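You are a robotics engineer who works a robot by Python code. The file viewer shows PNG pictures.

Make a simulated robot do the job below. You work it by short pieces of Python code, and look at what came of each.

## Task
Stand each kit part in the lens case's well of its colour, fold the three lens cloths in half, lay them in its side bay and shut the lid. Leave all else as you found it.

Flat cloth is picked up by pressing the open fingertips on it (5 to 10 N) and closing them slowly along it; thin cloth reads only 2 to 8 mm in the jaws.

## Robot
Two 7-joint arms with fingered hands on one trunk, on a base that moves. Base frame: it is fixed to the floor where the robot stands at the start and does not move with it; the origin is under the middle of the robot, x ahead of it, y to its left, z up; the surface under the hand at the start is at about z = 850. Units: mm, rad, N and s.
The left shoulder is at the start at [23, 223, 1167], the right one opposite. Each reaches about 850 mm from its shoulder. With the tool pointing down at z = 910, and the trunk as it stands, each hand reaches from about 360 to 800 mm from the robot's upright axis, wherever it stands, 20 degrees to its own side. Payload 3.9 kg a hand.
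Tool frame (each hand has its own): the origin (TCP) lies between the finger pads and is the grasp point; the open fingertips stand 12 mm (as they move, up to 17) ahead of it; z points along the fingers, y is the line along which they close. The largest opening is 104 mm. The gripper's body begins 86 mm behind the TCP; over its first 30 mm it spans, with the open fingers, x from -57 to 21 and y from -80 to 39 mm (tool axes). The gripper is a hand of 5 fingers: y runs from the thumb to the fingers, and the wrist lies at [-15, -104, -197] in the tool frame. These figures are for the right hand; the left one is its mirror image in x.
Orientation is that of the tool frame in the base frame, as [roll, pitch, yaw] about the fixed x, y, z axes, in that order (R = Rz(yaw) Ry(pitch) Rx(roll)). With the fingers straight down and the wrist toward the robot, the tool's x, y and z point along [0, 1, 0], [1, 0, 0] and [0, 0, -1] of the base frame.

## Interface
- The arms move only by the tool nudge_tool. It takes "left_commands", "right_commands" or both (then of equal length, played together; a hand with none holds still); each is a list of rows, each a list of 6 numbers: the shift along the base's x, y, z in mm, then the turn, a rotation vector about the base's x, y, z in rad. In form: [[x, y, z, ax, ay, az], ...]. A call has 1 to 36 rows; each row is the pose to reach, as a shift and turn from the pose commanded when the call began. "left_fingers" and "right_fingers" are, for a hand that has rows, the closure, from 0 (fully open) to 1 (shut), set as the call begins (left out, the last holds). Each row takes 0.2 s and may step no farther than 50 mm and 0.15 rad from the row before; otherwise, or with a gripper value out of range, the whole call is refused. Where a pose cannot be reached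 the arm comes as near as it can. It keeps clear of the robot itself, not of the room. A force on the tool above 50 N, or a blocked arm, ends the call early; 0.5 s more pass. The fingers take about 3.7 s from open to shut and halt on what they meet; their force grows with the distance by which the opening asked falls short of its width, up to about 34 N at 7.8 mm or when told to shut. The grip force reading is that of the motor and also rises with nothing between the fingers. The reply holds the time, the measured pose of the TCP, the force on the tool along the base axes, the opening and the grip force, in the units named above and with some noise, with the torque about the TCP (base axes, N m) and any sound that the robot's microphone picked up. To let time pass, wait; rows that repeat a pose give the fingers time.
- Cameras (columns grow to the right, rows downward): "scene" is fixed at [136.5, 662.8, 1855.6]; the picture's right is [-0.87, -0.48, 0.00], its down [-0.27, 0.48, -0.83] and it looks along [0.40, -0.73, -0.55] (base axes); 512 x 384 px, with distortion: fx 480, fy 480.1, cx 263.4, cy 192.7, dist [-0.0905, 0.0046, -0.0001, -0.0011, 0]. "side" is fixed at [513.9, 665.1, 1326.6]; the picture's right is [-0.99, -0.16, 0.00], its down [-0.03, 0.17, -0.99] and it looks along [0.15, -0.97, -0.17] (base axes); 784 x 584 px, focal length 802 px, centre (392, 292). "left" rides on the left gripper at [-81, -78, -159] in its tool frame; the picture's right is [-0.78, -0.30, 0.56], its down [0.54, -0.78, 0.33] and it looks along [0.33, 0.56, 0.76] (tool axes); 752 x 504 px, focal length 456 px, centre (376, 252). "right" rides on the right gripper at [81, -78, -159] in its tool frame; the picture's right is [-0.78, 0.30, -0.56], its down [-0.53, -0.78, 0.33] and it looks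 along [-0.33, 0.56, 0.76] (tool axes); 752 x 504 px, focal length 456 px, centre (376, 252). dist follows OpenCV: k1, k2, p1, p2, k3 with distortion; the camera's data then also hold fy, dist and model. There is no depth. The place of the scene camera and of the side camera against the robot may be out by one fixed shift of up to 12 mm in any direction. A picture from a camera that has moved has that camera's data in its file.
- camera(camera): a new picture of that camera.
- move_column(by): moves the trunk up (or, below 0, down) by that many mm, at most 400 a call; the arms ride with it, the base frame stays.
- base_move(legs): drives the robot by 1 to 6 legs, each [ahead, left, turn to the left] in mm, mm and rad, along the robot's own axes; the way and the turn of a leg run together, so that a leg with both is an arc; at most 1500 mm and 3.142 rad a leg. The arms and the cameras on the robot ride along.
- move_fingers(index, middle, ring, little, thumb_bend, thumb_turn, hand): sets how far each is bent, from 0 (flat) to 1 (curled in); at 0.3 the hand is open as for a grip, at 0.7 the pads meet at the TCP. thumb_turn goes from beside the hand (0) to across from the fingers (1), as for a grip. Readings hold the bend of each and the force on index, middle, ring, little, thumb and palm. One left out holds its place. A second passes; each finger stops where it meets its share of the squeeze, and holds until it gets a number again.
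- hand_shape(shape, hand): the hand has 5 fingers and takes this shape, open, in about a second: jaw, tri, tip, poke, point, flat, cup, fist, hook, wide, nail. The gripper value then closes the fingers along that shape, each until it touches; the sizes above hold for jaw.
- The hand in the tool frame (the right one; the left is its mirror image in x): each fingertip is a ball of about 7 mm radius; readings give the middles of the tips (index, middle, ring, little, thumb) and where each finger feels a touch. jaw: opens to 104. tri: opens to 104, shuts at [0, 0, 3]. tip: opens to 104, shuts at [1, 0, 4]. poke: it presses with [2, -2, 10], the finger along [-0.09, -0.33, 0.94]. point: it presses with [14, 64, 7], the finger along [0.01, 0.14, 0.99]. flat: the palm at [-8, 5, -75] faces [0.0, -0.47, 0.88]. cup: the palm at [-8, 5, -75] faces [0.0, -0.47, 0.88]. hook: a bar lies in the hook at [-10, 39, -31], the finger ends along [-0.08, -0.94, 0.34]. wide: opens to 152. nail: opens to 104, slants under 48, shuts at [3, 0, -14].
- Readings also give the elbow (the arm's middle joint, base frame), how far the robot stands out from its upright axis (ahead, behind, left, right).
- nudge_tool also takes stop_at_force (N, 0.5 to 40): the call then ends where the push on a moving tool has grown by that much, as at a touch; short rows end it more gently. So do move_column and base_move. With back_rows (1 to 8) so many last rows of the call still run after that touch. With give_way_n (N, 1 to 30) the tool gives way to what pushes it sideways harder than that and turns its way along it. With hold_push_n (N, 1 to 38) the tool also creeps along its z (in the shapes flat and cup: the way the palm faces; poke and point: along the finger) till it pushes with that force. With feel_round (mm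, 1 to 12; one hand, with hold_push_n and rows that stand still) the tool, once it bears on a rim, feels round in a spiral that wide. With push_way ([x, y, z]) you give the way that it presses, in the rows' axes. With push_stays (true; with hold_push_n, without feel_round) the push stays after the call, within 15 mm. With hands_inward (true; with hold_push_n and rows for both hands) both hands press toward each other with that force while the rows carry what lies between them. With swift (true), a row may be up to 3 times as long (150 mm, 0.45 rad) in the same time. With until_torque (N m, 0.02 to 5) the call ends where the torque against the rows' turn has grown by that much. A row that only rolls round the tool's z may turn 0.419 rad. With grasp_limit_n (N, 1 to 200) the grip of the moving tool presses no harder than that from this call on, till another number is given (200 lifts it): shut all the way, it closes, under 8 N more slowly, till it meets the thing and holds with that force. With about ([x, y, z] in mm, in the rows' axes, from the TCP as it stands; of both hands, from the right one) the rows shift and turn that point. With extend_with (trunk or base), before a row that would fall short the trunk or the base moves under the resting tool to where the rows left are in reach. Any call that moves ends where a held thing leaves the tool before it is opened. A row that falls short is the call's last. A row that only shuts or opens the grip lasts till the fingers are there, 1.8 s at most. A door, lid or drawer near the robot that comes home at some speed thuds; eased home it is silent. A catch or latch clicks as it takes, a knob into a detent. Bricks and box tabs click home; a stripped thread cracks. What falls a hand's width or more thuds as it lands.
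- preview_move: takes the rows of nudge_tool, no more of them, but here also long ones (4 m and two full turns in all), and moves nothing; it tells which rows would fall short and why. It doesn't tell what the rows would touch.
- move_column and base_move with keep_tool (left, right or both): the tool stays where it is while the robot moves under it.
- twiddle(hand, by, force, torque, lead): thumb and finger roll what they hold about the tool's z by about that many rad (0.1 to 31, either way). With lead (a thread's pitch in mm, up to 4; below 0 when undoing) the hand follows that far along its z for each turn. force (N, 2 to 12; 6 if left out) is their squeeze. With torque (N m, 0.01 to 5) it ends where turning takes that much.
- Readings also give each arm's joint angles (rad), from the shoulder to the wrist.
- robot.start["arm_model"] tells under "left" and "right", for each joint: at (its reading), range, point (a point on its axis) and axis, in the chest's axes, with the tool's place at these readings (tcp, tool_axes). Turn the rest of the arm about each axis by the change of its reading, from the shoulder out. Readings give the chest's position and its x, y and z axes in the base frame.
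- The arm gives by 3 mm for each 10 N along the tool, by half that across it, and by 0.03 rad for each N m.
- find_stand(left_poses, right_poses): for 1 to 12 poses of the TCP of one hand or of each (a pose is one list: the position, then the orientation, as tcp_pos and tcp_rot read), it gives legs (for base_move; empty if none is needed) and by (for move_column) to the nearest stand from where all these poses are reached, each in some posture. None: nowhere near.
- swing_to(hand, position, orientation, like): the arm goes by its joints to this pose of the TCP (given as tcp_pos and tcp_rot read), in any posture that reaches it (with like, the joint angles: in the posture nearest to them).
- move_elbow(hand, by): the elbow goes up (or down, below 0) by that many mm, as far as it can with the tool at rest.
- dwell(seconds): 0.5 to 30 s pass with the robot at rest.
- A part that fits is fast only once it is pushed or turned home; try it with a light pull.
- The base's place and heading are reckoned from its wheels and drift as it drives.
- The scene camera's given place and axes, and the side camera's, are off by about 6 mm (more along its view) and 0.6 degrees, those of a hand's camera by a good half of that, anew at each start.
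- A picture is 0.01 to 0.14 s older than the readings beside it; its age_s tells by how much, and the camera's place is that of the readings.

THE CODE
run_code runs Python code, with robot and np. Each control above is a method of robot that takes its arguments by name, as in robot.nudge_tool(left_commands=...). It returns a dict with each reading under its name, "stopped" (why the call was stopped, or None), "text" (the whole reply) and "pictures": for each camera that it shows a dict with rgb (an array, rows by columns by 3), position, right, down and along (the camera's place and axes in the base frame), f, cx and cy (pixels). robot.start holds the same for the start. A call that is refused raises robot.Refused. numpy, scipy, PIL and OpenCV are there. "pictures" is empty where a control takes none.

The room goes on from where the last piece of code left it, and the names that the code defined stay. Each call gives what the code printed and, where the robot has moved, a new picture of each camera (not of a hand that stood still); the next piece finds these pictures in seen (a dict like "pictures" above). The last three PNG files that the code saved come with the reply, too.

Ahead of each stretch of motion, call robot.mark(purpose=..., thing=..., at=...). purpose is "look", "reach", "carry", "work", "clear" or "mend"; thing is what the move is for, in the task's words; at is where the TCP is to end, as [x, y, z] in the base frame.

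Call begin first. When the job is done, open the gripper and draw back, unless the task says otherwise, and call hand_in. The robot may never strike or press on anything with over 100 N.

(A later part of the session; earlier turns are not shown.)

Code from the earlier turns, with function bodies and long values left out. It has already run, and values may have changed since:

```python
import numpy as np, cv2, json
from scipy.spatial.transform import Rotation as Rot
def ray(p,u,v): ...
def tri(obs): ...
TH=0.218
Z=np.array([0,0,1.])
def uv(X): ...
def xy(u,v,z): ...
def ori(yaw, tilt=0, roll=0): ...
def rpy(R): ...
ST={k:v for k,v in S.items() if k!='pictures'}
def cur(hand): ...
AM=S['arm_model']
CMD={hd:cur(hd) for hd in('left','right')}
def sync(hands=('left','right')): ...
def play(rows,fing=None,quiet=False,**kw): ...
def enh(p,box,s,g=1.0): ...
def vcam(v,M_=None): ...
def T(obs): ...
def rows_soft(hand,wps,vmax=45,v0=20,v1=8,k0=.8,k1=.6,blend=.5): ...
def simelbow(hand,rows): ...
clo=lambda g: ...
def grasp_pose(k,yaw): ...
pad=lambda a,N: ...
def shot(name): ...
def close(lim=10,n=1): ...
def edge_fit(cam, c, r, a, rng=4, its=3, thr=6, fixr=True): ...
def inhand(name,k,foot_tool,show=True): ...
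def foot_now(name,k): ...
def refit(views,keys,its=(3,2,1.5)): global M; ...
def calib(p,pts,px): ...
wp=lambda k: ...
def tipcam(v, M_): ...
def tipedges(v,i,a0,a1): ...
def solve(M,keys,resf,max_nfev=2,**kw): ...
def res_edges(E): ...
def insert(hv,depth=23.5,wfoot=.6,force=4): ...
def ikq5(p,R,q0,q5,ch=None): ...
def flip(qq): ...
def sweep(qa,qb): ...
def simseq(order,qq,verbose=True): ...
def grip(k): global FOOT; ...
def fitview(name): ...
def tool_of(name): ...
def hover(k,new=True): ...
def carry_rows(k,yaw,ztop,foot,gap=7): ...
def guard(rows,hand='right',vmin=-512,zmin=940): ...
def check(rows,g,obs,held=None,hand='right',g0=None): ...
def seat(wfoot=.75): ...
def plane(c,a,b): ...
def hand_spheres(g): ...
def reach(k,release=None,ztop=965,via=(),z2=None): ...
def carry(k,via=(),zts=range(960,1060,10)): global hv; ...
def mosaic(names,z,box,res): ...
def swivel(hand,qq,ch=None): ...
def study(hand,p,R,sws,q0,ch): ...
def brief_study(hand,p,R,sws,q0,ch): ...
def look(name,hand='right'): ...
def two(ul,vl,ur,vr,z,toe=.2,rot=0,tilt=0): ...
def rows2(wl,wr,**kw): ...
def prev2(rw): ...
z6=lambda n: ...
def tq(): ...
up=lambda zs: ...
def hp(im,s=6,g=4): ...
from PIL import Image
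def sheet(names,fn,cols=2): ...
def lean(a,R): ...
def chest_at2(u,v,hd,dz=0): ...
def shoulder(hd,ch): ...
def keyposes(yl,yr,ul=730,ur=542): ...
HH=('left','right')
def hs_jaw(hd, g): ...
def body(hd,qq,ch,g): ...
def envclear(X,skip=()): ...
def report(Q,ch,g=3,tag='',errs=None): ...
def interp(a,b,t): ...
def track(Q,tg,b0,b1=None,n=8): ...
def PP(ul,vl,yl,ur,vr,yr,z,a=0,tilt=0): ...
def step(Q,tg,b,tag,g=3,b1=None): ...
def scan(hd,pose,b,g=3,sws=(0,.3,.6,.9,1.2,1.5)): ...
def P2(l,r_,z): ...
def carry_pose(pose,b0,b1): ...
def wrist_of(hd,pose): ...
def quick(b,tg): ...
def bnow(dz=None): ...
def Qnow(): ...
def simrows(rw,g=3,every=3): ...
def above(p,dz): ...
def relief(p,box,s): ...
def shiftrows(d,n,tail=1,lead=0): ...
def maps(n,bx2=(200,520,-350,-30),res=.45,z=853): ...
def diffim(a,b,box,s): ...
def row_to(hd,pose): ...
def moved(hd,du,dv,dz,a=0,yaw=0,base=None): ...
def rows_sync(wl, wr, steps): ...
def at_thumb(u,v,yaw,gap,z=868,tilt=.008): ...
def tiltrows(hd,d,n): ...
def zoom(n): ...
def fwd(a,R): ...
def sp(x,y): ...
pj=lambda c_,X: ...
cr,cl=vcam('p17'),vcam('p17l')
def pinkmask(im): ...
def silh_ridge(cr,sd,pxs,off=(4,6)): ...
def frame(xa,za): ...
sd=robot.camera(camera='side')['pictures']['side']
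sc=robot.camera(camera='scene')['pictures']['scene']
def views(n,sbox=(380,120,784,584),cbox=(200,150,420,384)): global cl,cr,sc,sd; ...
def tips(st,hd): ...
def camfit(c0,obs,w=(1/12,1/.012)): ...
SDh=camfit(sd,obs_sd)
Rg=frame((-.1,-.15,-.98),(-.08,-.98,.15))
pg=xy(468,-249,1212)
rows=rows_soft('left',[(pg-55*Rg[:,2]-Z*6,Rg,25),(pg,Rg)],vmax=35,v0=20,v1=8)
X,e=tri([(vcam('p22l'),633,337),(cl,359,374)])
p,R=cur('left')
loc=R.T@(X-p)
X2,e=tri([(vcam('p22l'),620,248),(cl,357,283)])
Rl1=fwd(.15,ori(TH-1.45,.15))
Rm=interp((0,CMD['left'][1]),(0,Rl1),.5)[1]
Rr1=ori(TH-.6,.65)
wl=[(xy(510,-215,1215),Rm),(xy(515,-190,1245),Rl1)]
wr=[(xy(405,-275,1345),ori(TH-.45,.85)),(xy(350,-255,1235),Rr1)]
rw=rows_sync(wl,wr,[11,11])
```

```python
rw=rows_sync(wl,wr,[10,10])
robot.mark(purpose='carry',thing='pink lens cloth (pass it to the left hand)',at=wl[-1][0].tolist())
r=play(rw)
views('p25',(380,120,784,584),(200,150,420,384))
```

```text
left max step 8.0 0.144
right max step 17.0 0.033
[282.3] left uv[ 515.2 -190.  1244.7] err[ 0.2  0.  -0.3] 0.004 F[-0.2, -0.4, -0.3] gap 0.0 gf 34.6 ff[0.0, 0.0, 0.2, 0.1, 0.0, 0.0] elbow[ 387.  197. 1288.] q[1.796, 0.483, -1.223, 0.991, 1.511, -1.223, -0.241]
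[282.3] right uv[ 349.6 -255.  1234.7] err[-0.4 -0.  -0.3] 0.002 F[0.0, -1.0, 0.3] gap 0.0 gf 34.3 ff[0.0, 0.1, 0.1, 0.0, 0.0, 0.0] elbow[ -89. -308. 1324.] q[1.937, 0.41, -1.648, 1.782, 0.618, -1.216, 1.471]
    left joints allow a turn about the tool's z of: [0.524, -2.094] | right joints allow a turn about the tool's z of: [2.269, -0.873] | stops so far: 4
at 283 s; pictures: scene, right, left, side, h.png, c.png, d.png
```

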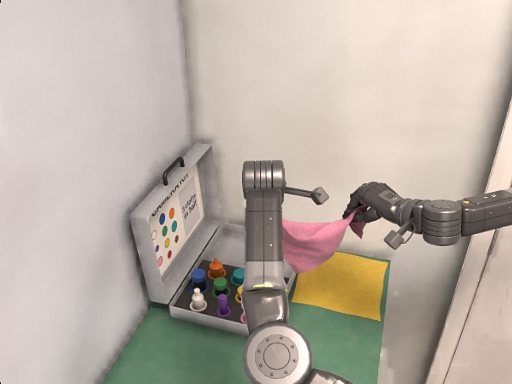

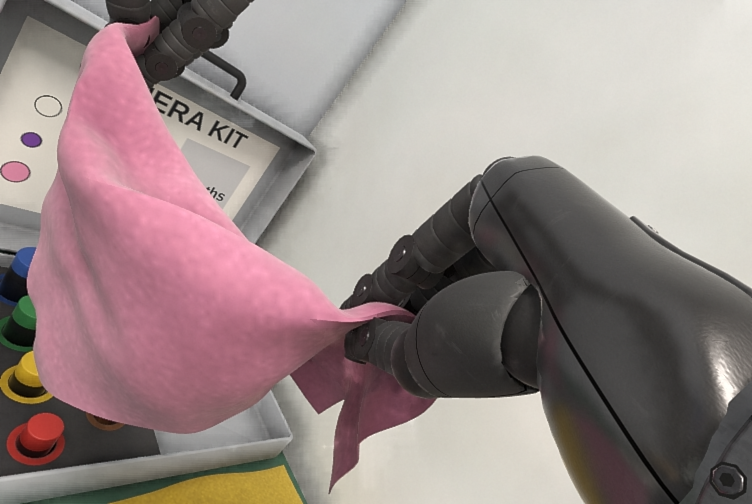

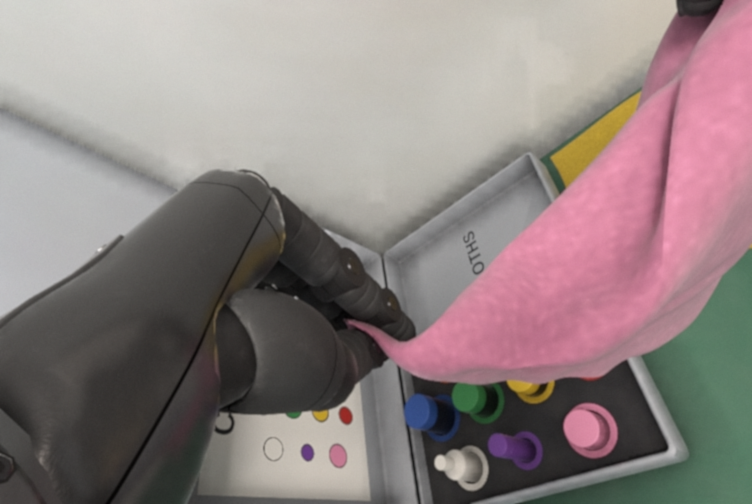

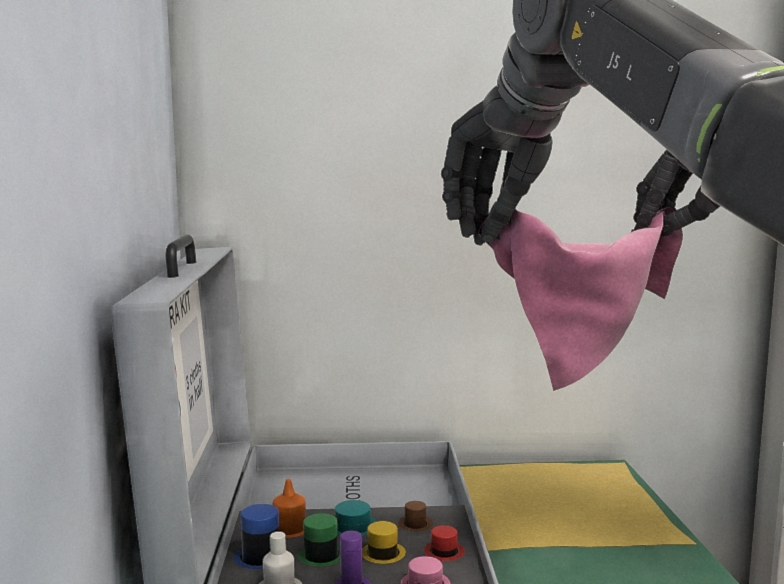

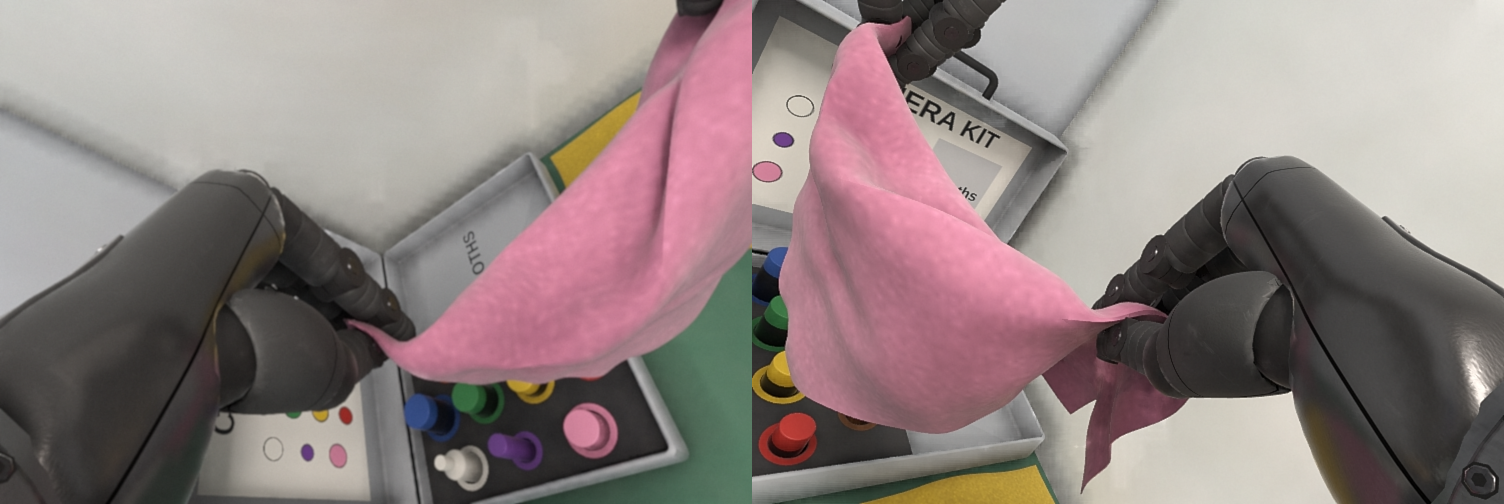

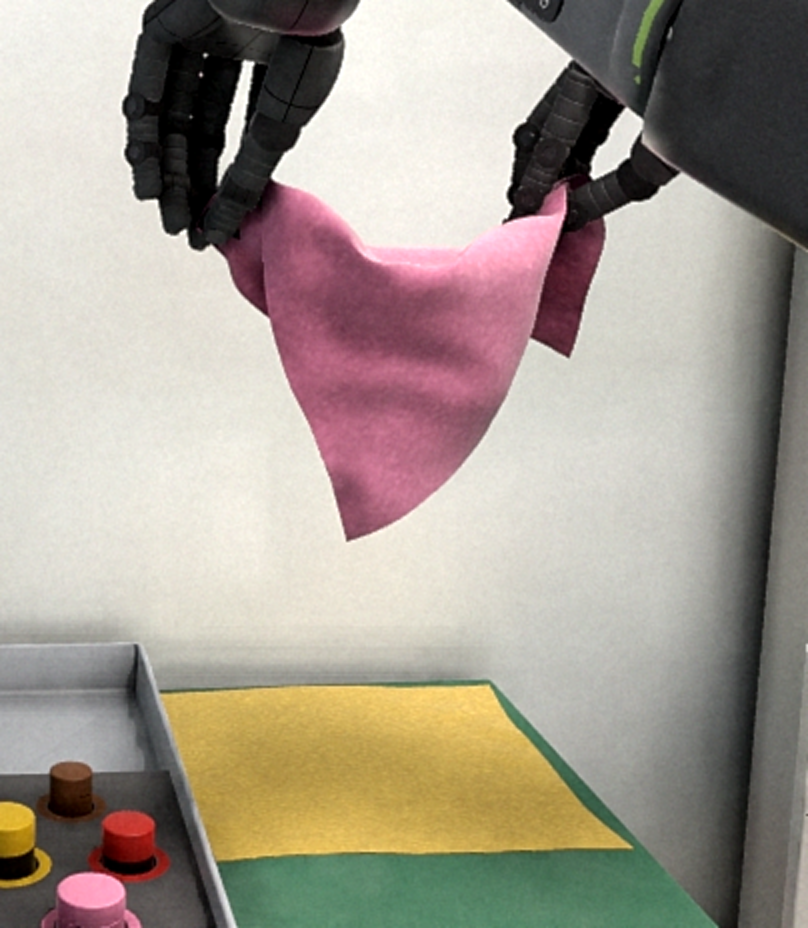

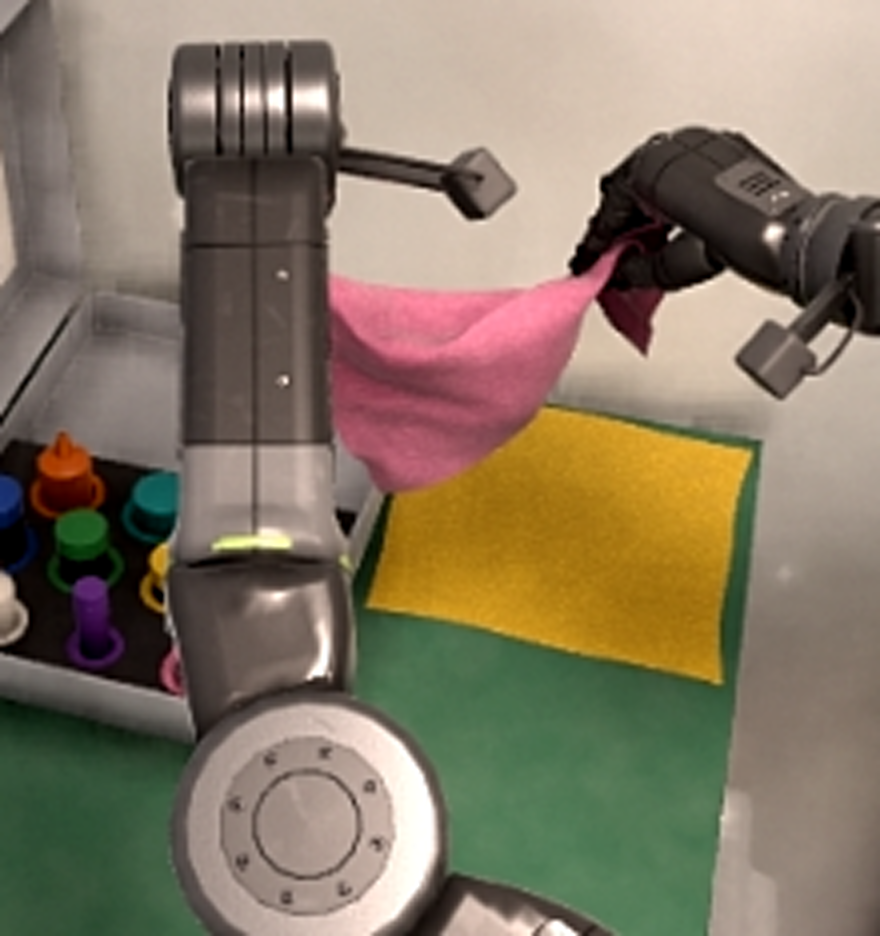

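```python
import inspect
views('n0',sbox=(300,60,784,584),cbox=(200,100,420,384))
for hd in HH: print(hd,uv(cur(hd)[0]).round(), np.round([uv(cur(hd)[1][:,i]) for i in range(3)],2).tolist())
print({k:v for k,v in ST.items() if 'opening' in k or 'force' in k})
```

```text
left [ 515. -190. 1245.] [[0.98, 0.12, 0.15], [0.09, -0.98, 0.16], [0.16, -0.15, -0.98]]
right [ 350. -255. 1235.] [[0.56, 0.83, 0.0], [0.66, -0.45, 0.61], [0.5, -0.34, -0.8]]
{'left_contact_force': [-0.2, -0.4, -0.3], 'left_grasp_force': 34.6, 'left_finger forces': [0.0, 0.0, 0.2, 0.1, 0.0, 0.0], 'right_contact_force': [0.0, -1.0, 0.3], 'right_grasp_force': 34.3, 'right_finger forces': [0.0, 0.1, 0.1, 0.0, 0.0, 0.0], 'left_mean force': [-1.05, -0.28, 0.26], 'right_mean force': [-0.93, -1.35, 0.13]}
at 283 s; pictures: h.png, c.png, d.png
```

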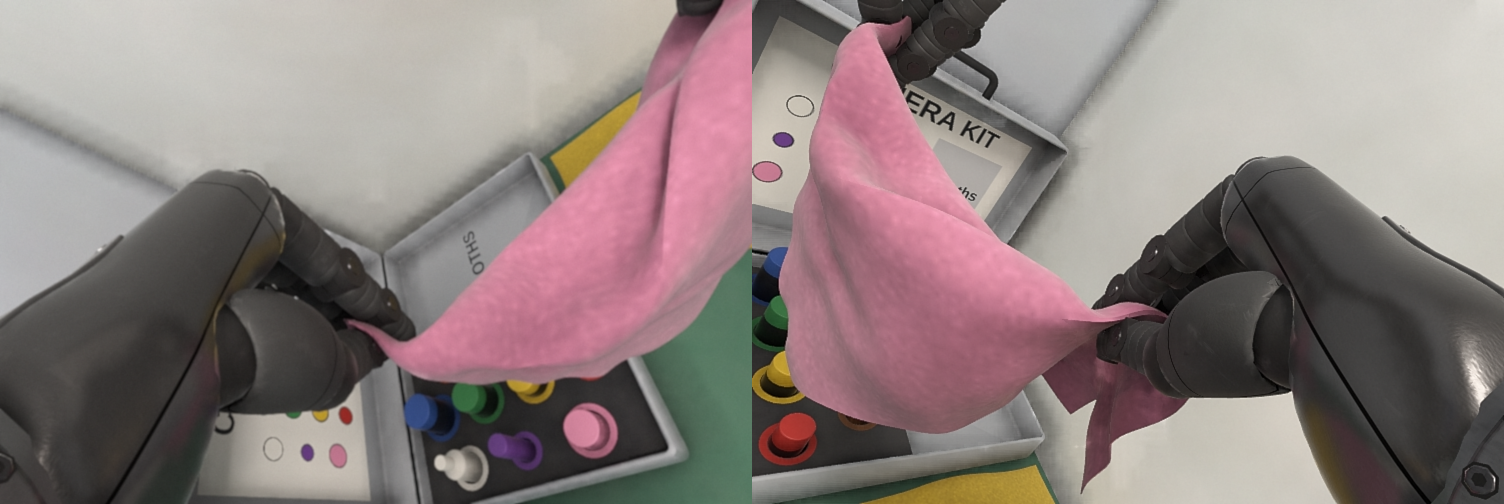

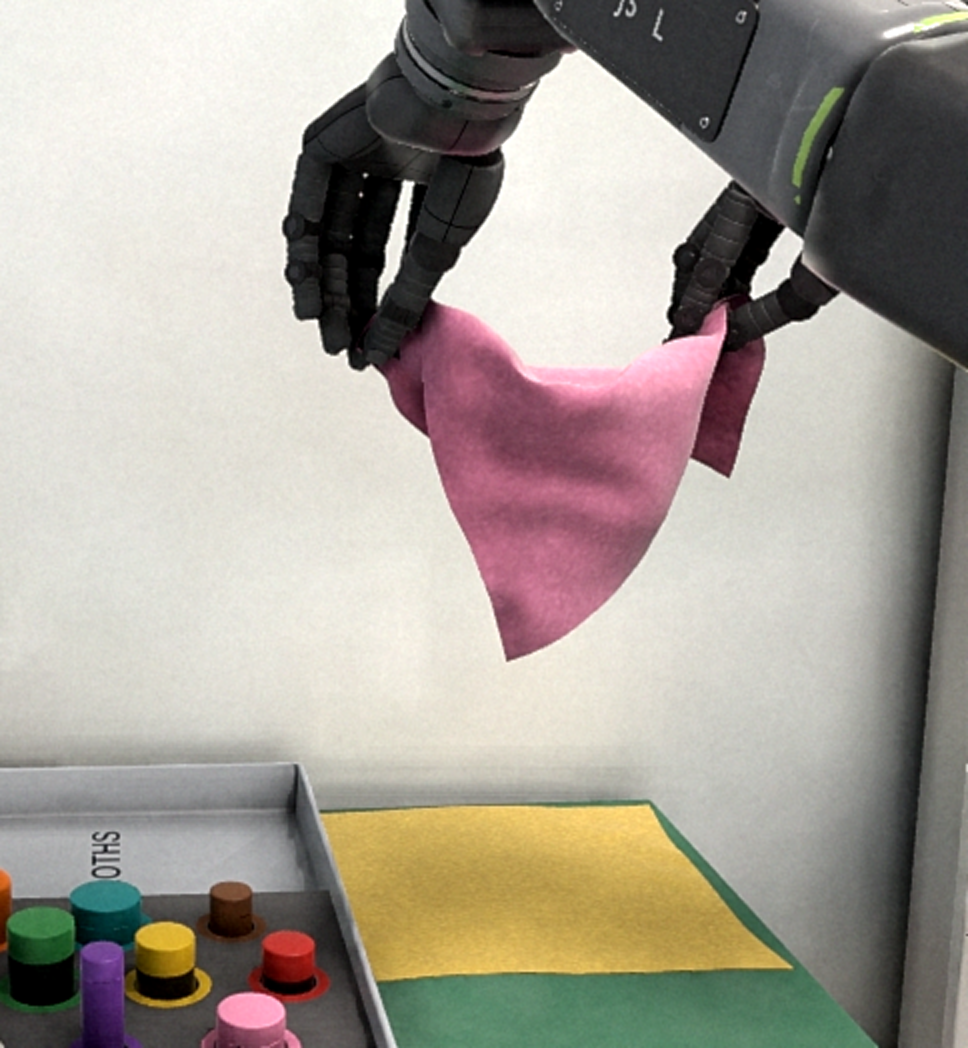

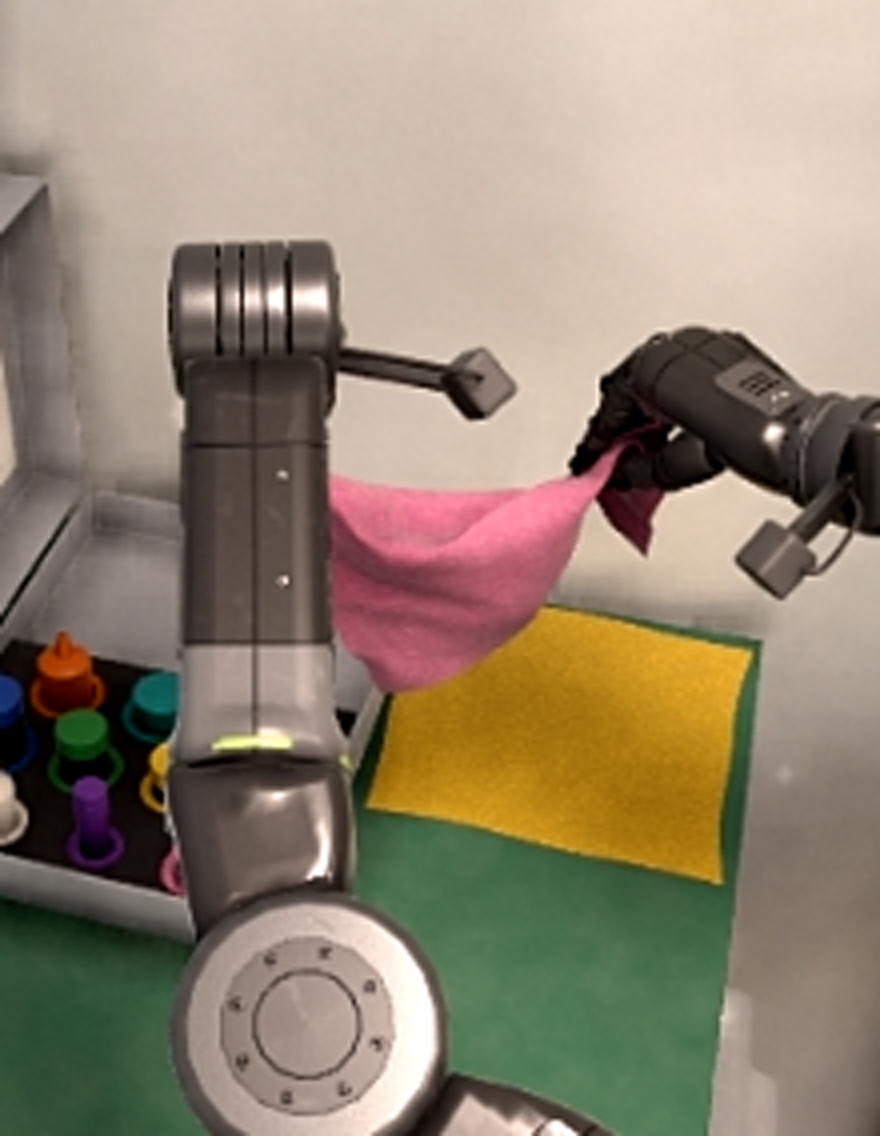

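```python
print(AM['left']['range'])
for a in (1.0,1.3,1.5):
    PL=(xy(470,-160,1300),fwd(a,ori(TH-1.57,0)))
    PRo=(xy(315,-170,1080),fwd(1.0,ori(TH-1.3)))
    Q,E=track(Qnow(),{'left':PL,'right':PRo},bnow()+(50,) if len(bnow())==3 else bnow())
    report(Q,None,60,f'a={a}',E)
print(bnow())
```

```text
[[-1.15192, 2.96706], [-0.40143, 2.56563], [-2.56563, 2.56563], [0.03491, 2.51327], [-2.86234, 2.86234], [-2.00713, 2.00713], [-3.00197, 3.00197]]
a=1.0 self 65 (36,36)
      l [ 2.09  1.54 -1.3   2.15  0.89 -1.8  -0.21] sw1.11 el [ 326.  519. 1237.] hand 287wall#8 arm 337table#8 err 0
      r [ 1.33 -0.37 -1.61  1.52  0.13 -1.08  2.37] sw1.37 el [  83. -127. 1143.] hand 341near#14 arm 248table#1 err 0
a=1.3 self 30 (36,36)
      l [ 2.05  1.58 -1.41  2.31  0.6  -1.75 -0.26] sw1.24 el [ 318.  527. 1227.] hand 292wall#8 arm 337table#8 err 0
      r [ 1.33 -0.37 -1.61  1.52  0.13 -1.08  2.37] sw1.37 el [  83. -127. 1143.] hand 341near#14 arm 248table#1 err 0
a=1.5 self 30 (36,36)
      l [ 2.01  1.62 -1.5   2.39  0.37 -1.7  -0.3 ] sw1.32 el [ 311.  535. 1220.] hand 294wall#4 arm 336table#7 err 0
      r [ 1.33 -0.37 -1.61  1.52  0.13 -1.08  2.37] sw1.37 el [  83. -127. 1143.] hand 341near#14 arm 248table#1 err 0
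(np.float64(-81.31839551595054), np.float64(148.9117811011319), -0.753, 51.40000000000009)
at 283 s; pictures: none, as the robot has not moved
```

```python
PL=(xy(480,-190,1310),fwd(1.15,ori(TH-1.57,0)))
PRo=(xy(305,-215,1085),fwd(1.15,ori(TH-1.4)))
pr,Rr=CMD['right'];pl,Rl=CMD['left']
wl=[(pl+xy(0,0,8),Rl),PL]
wr=[(pr+xy(-15,0,8),Rr),PRo]
rw=rows_sync(wl,wr,[3,14])
simrows(rw,60,4)
```

```text
left max step 7.0 0.107
right max step 17.0 0.127
row1 self 93 (36,36)
      l [ 1.8   0.48 -1.22  0.99  1.51 -1.22 -0.24] sw1.25 el [ 389.  196. 1287.] hand 253lidtop#12 arm 330table#7 err 0
      r [ 1.94  0.42 -1.65  1.79  0.63 -1.22  1.47] sw1.77 el [ -88. -309. 1324.] hand 289rwall#12 arm 116cab#4 err 0
row5 self 105 (36,36)
      l [ 1.83  0.47 -1.24  1.    1.48 -1.23 -0.23] sw1.27 el [ 387.  195. 1297.] hand 262lidtop#12 arm 332table#7 err 0
      r [ 1.93  0.47 -1.63  1.87  0.61 -1.26  1.54] sw1.75 el [-103. -317. 1319.] hand 291rwall#12 arm 108cab#4 err 0
row9 self 81 (36,36)
      l [ 1.9   0.49 -1.35  1.23  1.24 -1.22 -0.15] sw1.41 el [ 384.  203. 1314.] hand 291lidtop#8 arm 337table#8 err 0
      r [ 1.72  0.51 -1.58  2.02  0.39 -1.37  1.99] sw1.64 el [-105. -333. 1259.] hand 294rwall#13 arm 92cab#4 err 0
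row13 self 73 (36,36)
      l [ 1.97  0.48 -1.48  1.46  0.93 -1.25 -0.08] sw1.59 el [ 379.  204. 1330.] hand 322lidtop#4 arm 337table#8 err 0
      r [ 1.43  0.51 -1.55  2.09  0.1  -1.47  2.48] sw1.49 el [-106. -332. 1174.] hand 278near#16 arm 93cab#4 err 0
row17 self 80 (36,36)
      l [ 1.99  0.47 -1.55  1.54  0.78 -1.28 -0.07] sw1.67 el [ 376.  201. 1336.] hand 333lidtop#4 arm 337table#8 err 0
      r [ 1.29  0.5  -1.54  2.08 -0.04 -1.49  2.7 ] sw1.41 el [-108. -324. 1132.] hand 259near#8 arm 101cab#4 err 0
every row is in reach
left fingertips at the last pose, as now bent (base frame): [[510.0, -81.0, 1302.0], [523.0, -85.0, 1318.0], [521.0, -78.0, 1335.0], [517.0, -81.0, 1354.0], [513.0, -81.0, 1315.0]]
right fingertips at the last pose, as now bent (base frame): [[352.0, -146.0, 1090.0], [342.0, -148.0, 1073.0], [334.0, -151.0, 1060.0], [319.0, -159.0, 1052.0], [346.0, -140.0, 1084.0]]
at 283 s; pictures: scene, side
```

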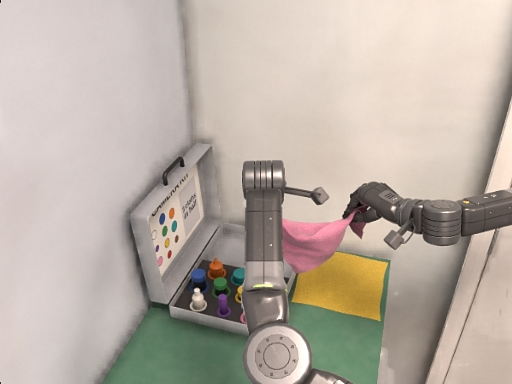

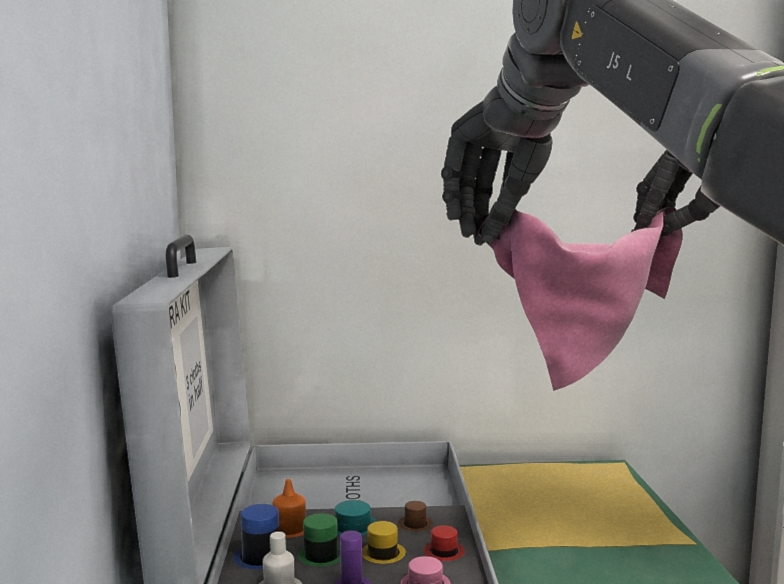

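```python
def chest_at2(u,v,hd,dz=0):
    Rb=Rot.from_euler('z',TH+hd).as_matrix()
    Rc=Rot.from_euler('z',-ST['robot x, y, heading'][2]).as_matrix()@np.array(ST['chest axes']).T
    return xy(u,v,0)+Rb@np.array([-15-dz*.17,0,1167+dz]),Rb@Rc
print(chest_at2(*bnow()),ST['chest position'] if 'chest position' in ST else [k for k in ST if 'chest' in k],np.array(ST['chest axes']).T)
robot.mark(purpose='reach',thing='second corner of the pink lens cloth',at=PRo[0].tolist())
r=play(rw,{'right':clo(62)})
views('n1',sbox=(380,100,784,584),cbox=(200,100,420,384))
```

```text
(array([-132.021,  139.903, 1218.4  ]), array([[ 0.86 ,  0.511,  0.014],
       [-0.51 ,  0.86 , -0.008],
       [-0.016, -0.001,  1.   ]])) [-129.5, 135.7, 1218.4] [[ 0.86   0.511  0.014]
 [-0.51   0.86  -0.008]
 [-0.016 -0.001  1.   ]]
[287.2] left uv[ 480.7 -189.  1309.6] err[ 0.5  1.1 -0.4] 0.004 F[-0.5, -0.2, -0.8] gap 0.0 gf 34.2 ff[0.0, 0.0, 0.0, 0.1, 0.1, 0.0] elbow[ 373.  204. 1338.] q[2.0, 0.471, -1.562, 1.545, 0.791, -1.278, -0.072]
[287.2] right uv[ 304.6 -215.2 1085.3] err[-0.4 -0.3  0.3] 0.004 F[-1.1, -1.4, 0.2] gap 61.2 gf 0.1 ff[0.1, 0.1, 0.0, 0.0, 0.0, 0.0] elbow[-110. -322. 1123.] q[1.26, 0.49, -1.503, 2.086, -0.056, -1.496, 2.665]
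    left joints allow a turn about the tool's z of: [1.571, -2.793] | right joints allow a turn about the tool's z of: [1.396, -3.665] | stops so far: 4
at 289 s; pictures: scene, right, left, side, h.png, c.png, d.png
```

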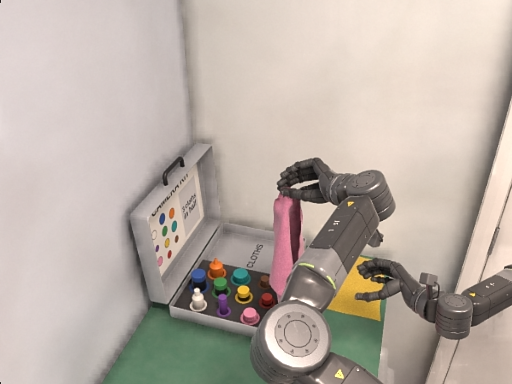

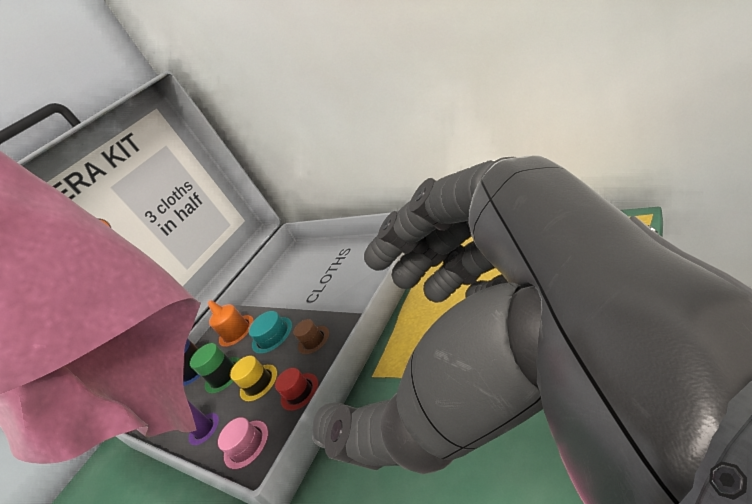

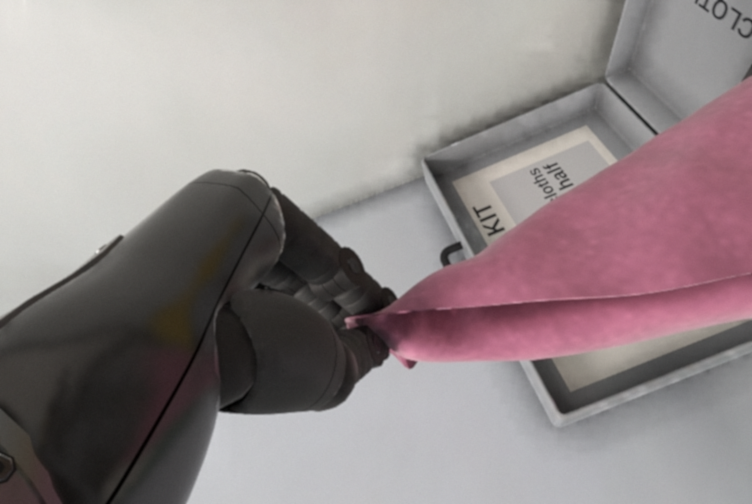

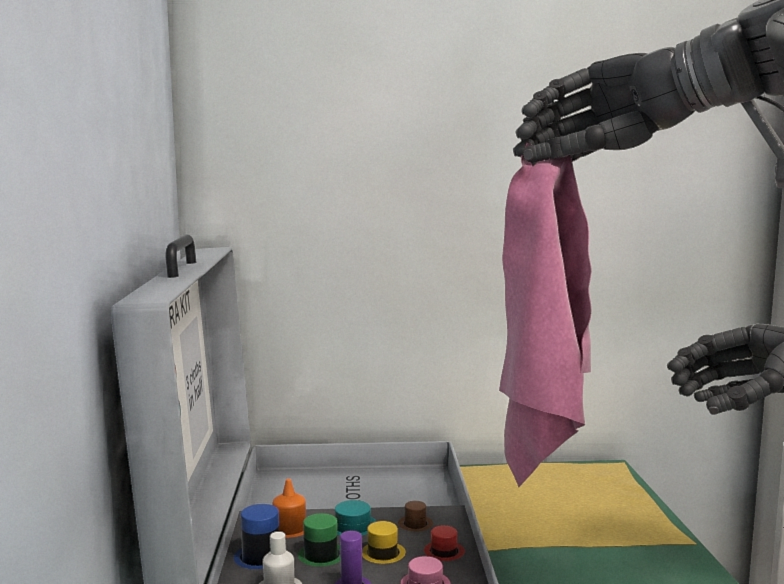

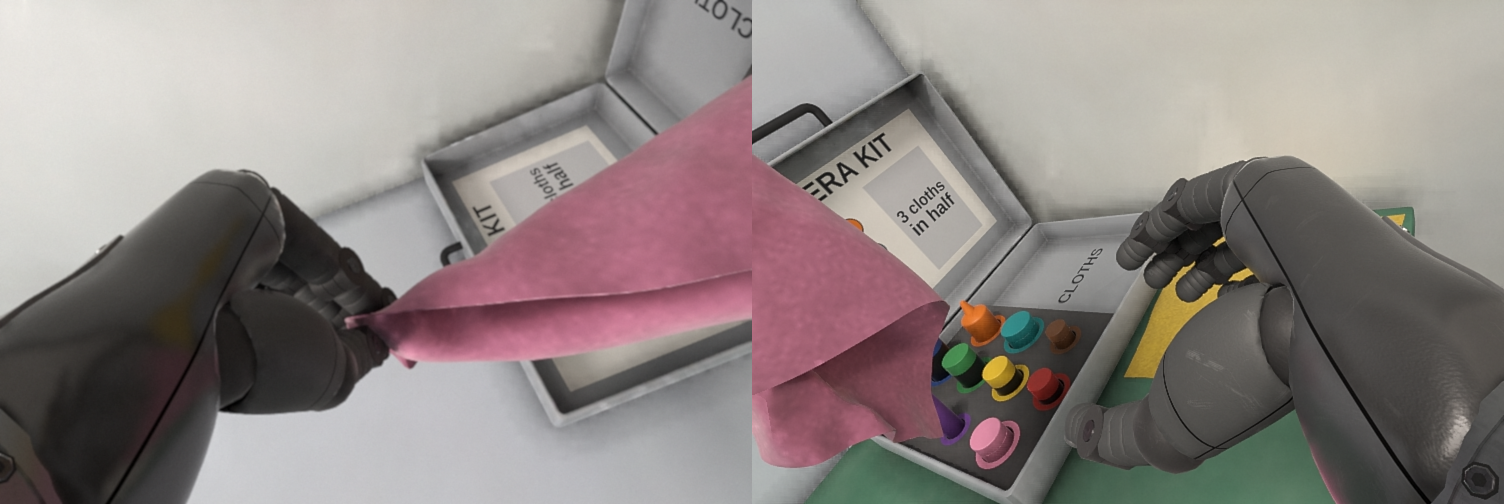

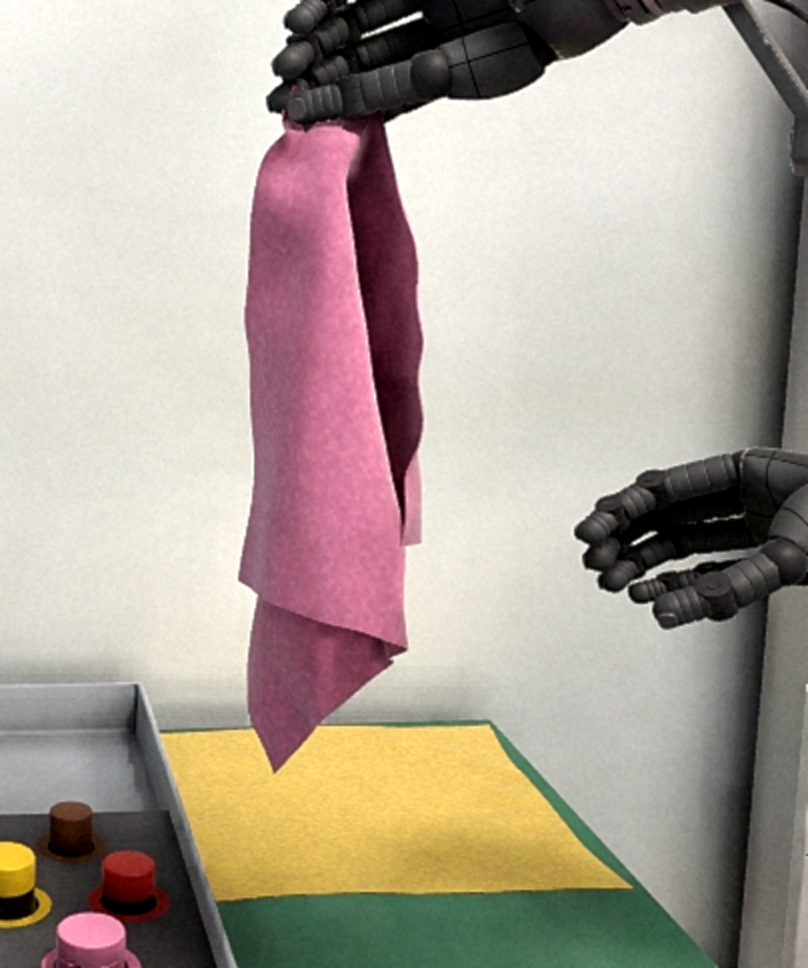

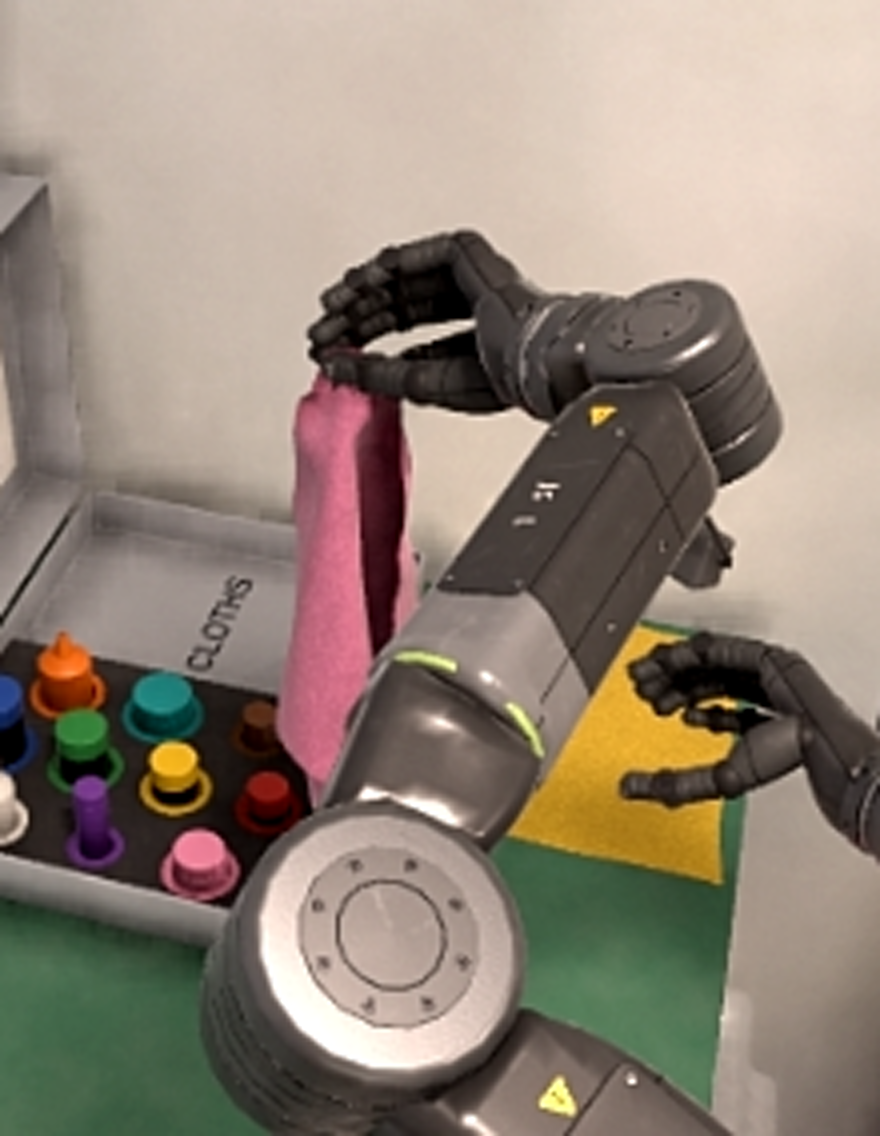

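```python
SD=dict(SDh);SD['rgb']=sd['rgb']
o,d=ray(SDh,590.5,372.5)
for v in (-120,-140,-160,-180,-200,-220):
    t=(v-uv(o)[1])/uv(d)[1];X=o+d*t;print('B',uv(X).round(),pj(cr,X).round(),pj(cl,X).round())
print('C',T([(SDh,517.5,486),(cr,197,432)]),T([(SDh,517.5,486),(cr,135,432)]))
print('fold DC',T([(SDh,583.5,425),(cr,20,460)]))
o,d=ray(SDh,500,391)
for v in (-100,-120,-140,-160,-180,-200,-220):
    t=(v-uv(o)[1])/uv(d)[1];X=o+d*t;print('D',uv(X).round(),pj(cr,X).round(),pj(sc,X).round(),np.linalg.norm(X-cur('left')[0]).round())
Image.fromarray(enh(cr,(0,130,300,504),3)).save('a.png');Image.fromarray(enh(sd,(470,130,630,500),3)).save('b.png')
```

```text
B [ 445. -120. 1129.] [[-34. 423.]] [[1066.  270.]]
B [ 438. -140. 1123.] [[ 25. 393.]] [[1029.  195.]]
B [ 432. -160. 1117.] [[ 78. 366.]] [[995. 126.]]
B [ 426. -180. 1111.] [[125. 342.]] [[964.  63.]]
B [ 419. -200. 1105.] [[168. 320.]] [[935.   5.]]
B [ 413. -220. 1099.] [[207. 300.]] [[908. -49.]]
C (array([ 491.2, -183.2,  997.9]), [0.4, 0.4]) (array([ 502.3, -157.3, 1020.1]), [10.0, 10.0])
fold DC (array([ 453.4, -115.9, 1090. ]), [6.7, 6.7])
D [ 527. -100. 1121.] [[-100.  437.]] [[247. 283.]] 214.0
D [ 523. -120. 1114.] [[-48. 411.]] [[251. 279.]] 211.0
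D [ 519. -140. 1108.] [[ -2. 388.]] [[256. 275.]] 211.0
D [ 515. -160. 1102.] [[ 40. 366.]] [[260. 272.]] 213.0
D [ 511. -180. 1095.] [[ 78. 347.]] [[264. 269.]] 217.0
D [ 507. -200. 1089.] [[113. 329.]] [[268. 266.]] 223.0
D [ 503. -220. 1082.] [[145. 313.]] [[272. 262.]] 230.0
at 289 s; pictures: a.png, b.png
```

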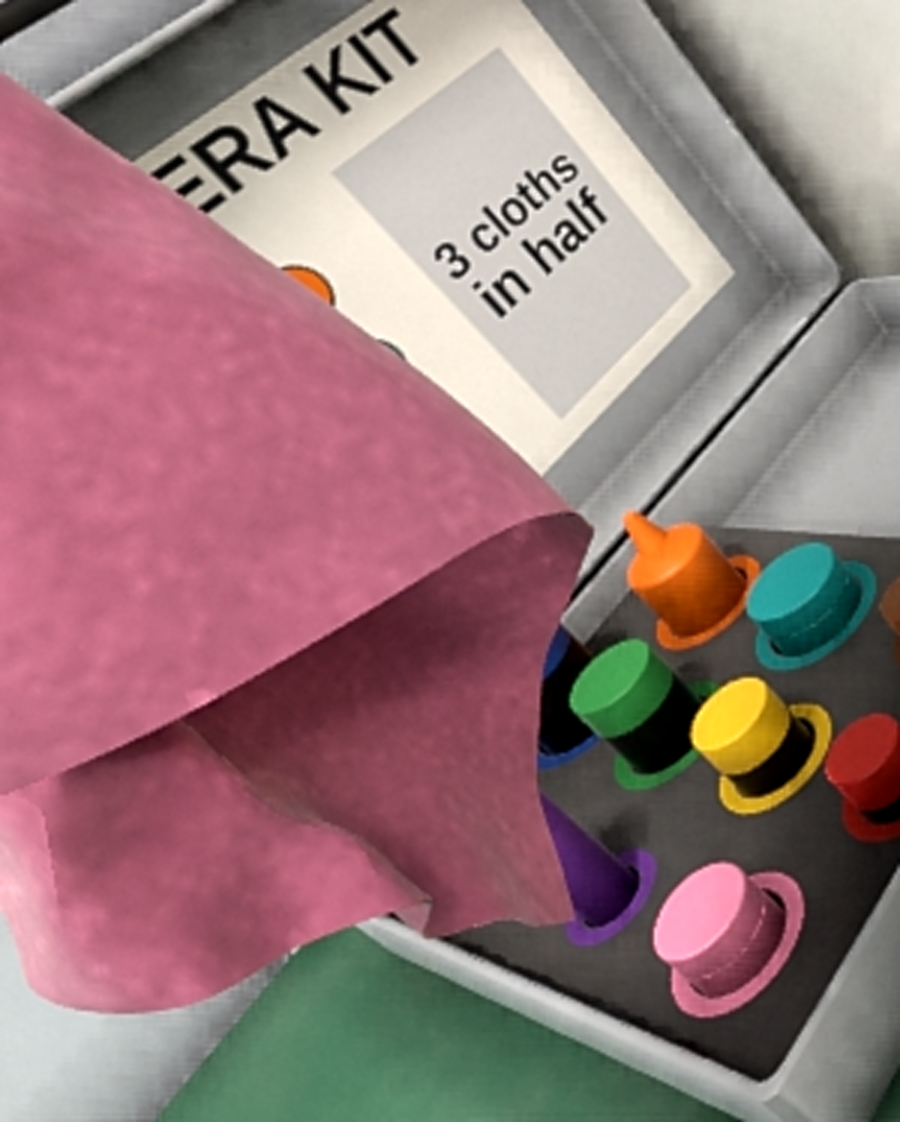

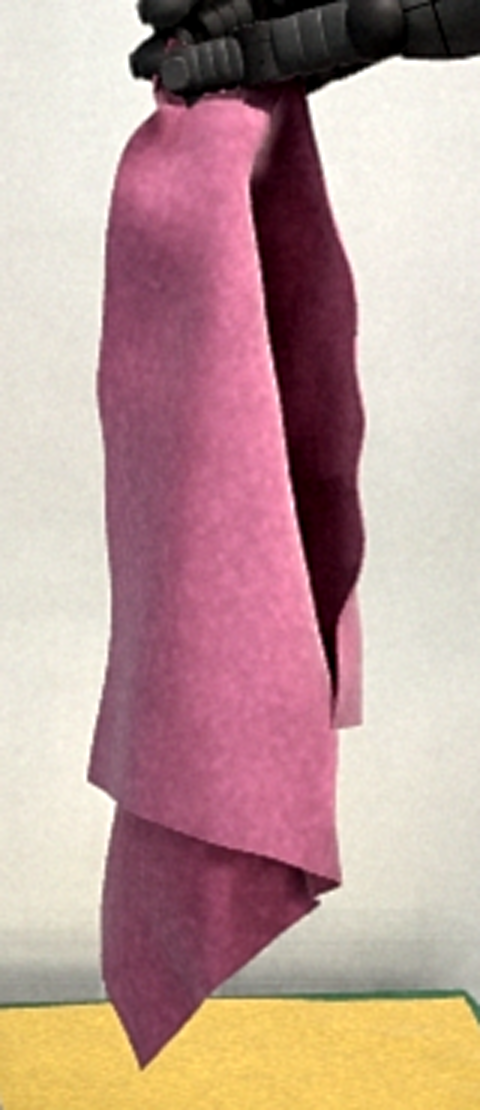

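```python
PL=(xy(480,-190,1315),fwd(2.15,lean(0,ori(TH-1.57,0))))
rw={'left':rows_soft('left',[PL],vmax=38)}
print(len(rw['left']));simrows(rw,60,3)
```

```text
11
row2 self 67 (36,36)
      l [ 1.99  0.47 -1.63  1.63  0.59 -1.29 -0.02] sw1.74 el [ 376.  203. 1333.] hand 333lidtop#0 arm 336table#8 err 0
      r [ 1.26  0.49 -1.5   2.09 -0.06 -1.5   2.66] sw1.38 el [-108. -322. 1123.] hand 260near#8 arm 103cab#4 err 0
row5 self 55 (35,36)
      l [ 1.96  0.47 -1.77  1.72  0.23 -1.32  0.03] sw1.83 el [ 379.  201. 1324.] hand 332lidtop#0 arm 336table#8 err 0
      r [ 1.26  0.49 -1.5   2.09 -0.06 -1.5   2.66] sw1.38 el [-108. -322. 1123.] hand 260near#8 arm 103cab#4 err 0
row8 self 36 (35,36)
      l [ 1.93  0.47 -1.92  1.74 -0.12 -1.35  0.07] sw1.92 el [ 382.  197. 1311.] hand 285near#36 arm 335table#7 err 0
      r [ 1.26  0.49 -1.5   2.09 -0.06 -1.5   2.66] sw1.38 el [-108. -322. 1123.] hand 260near#8 arm 103cab#4 err 0
row11 self 44 (35,36)
      l [ 1.91  0.46 -2.    1.72 -0.3  -1.37  0.08] sw1.97 el [ 383.  195. 1305.] hand 259near#36 arm 334table#7 err 0
      r [ 1.26  0.49 -1.5   2.09 -0.06 -1.5   2.66] sw1.38 el [-108. -322. 1123.] hand 260near#8 arm 103cab#4 err 0
every row is in reach
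left fingertips at the last pose, as now bent (base frame): [[517.0, -80.0, 1311.0], [510.0, -87.0, 1329.0], [495.0, -84.0, 1338.0], [478.0, -90.0, 1344.0], [508.0, -83.0, 1320.0]]
at 289 s; pictures: scene, side
```

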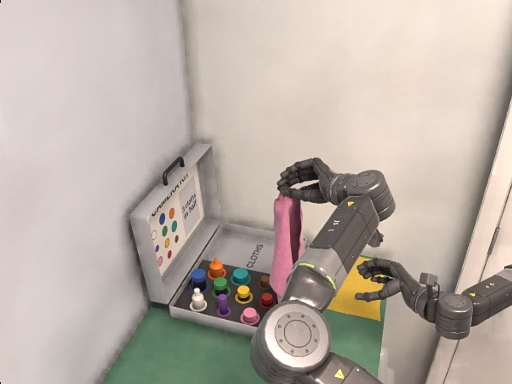

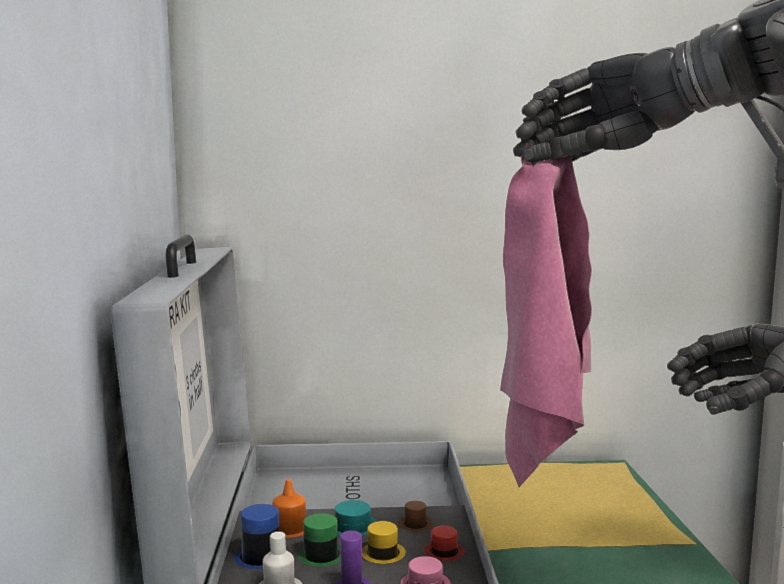

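```python
robot.mark(purpose='work',thing='pink lens cloth: let its edge hang straight',at=PL[0].tolist())
r=play(rw)
views('n2',sbox=(420,100,720,540),cbox=(200,100,420,384))
```

```text
[291.8] left uv[ 480.5 -189.6 1314.3] err[ 0.4  0.5 -0.7] 0.007 F[-1.2, 0.0, -0.5] gap 0.0 gf 33.9 ff[0.1, 0.0, 0.0, 0.0, 0.0, 0.0] elbow[ 382.  197. 1306.] q[1.911, 0.471, -1.993, 1.724, -0.3, -1.363, 0.077]
    left joints allow a turn about the tool's z of: [2.793, -2.618] | stops so far: 4
at 293 s; pictures: scene, left, side, h.png, c.png, d.png
```

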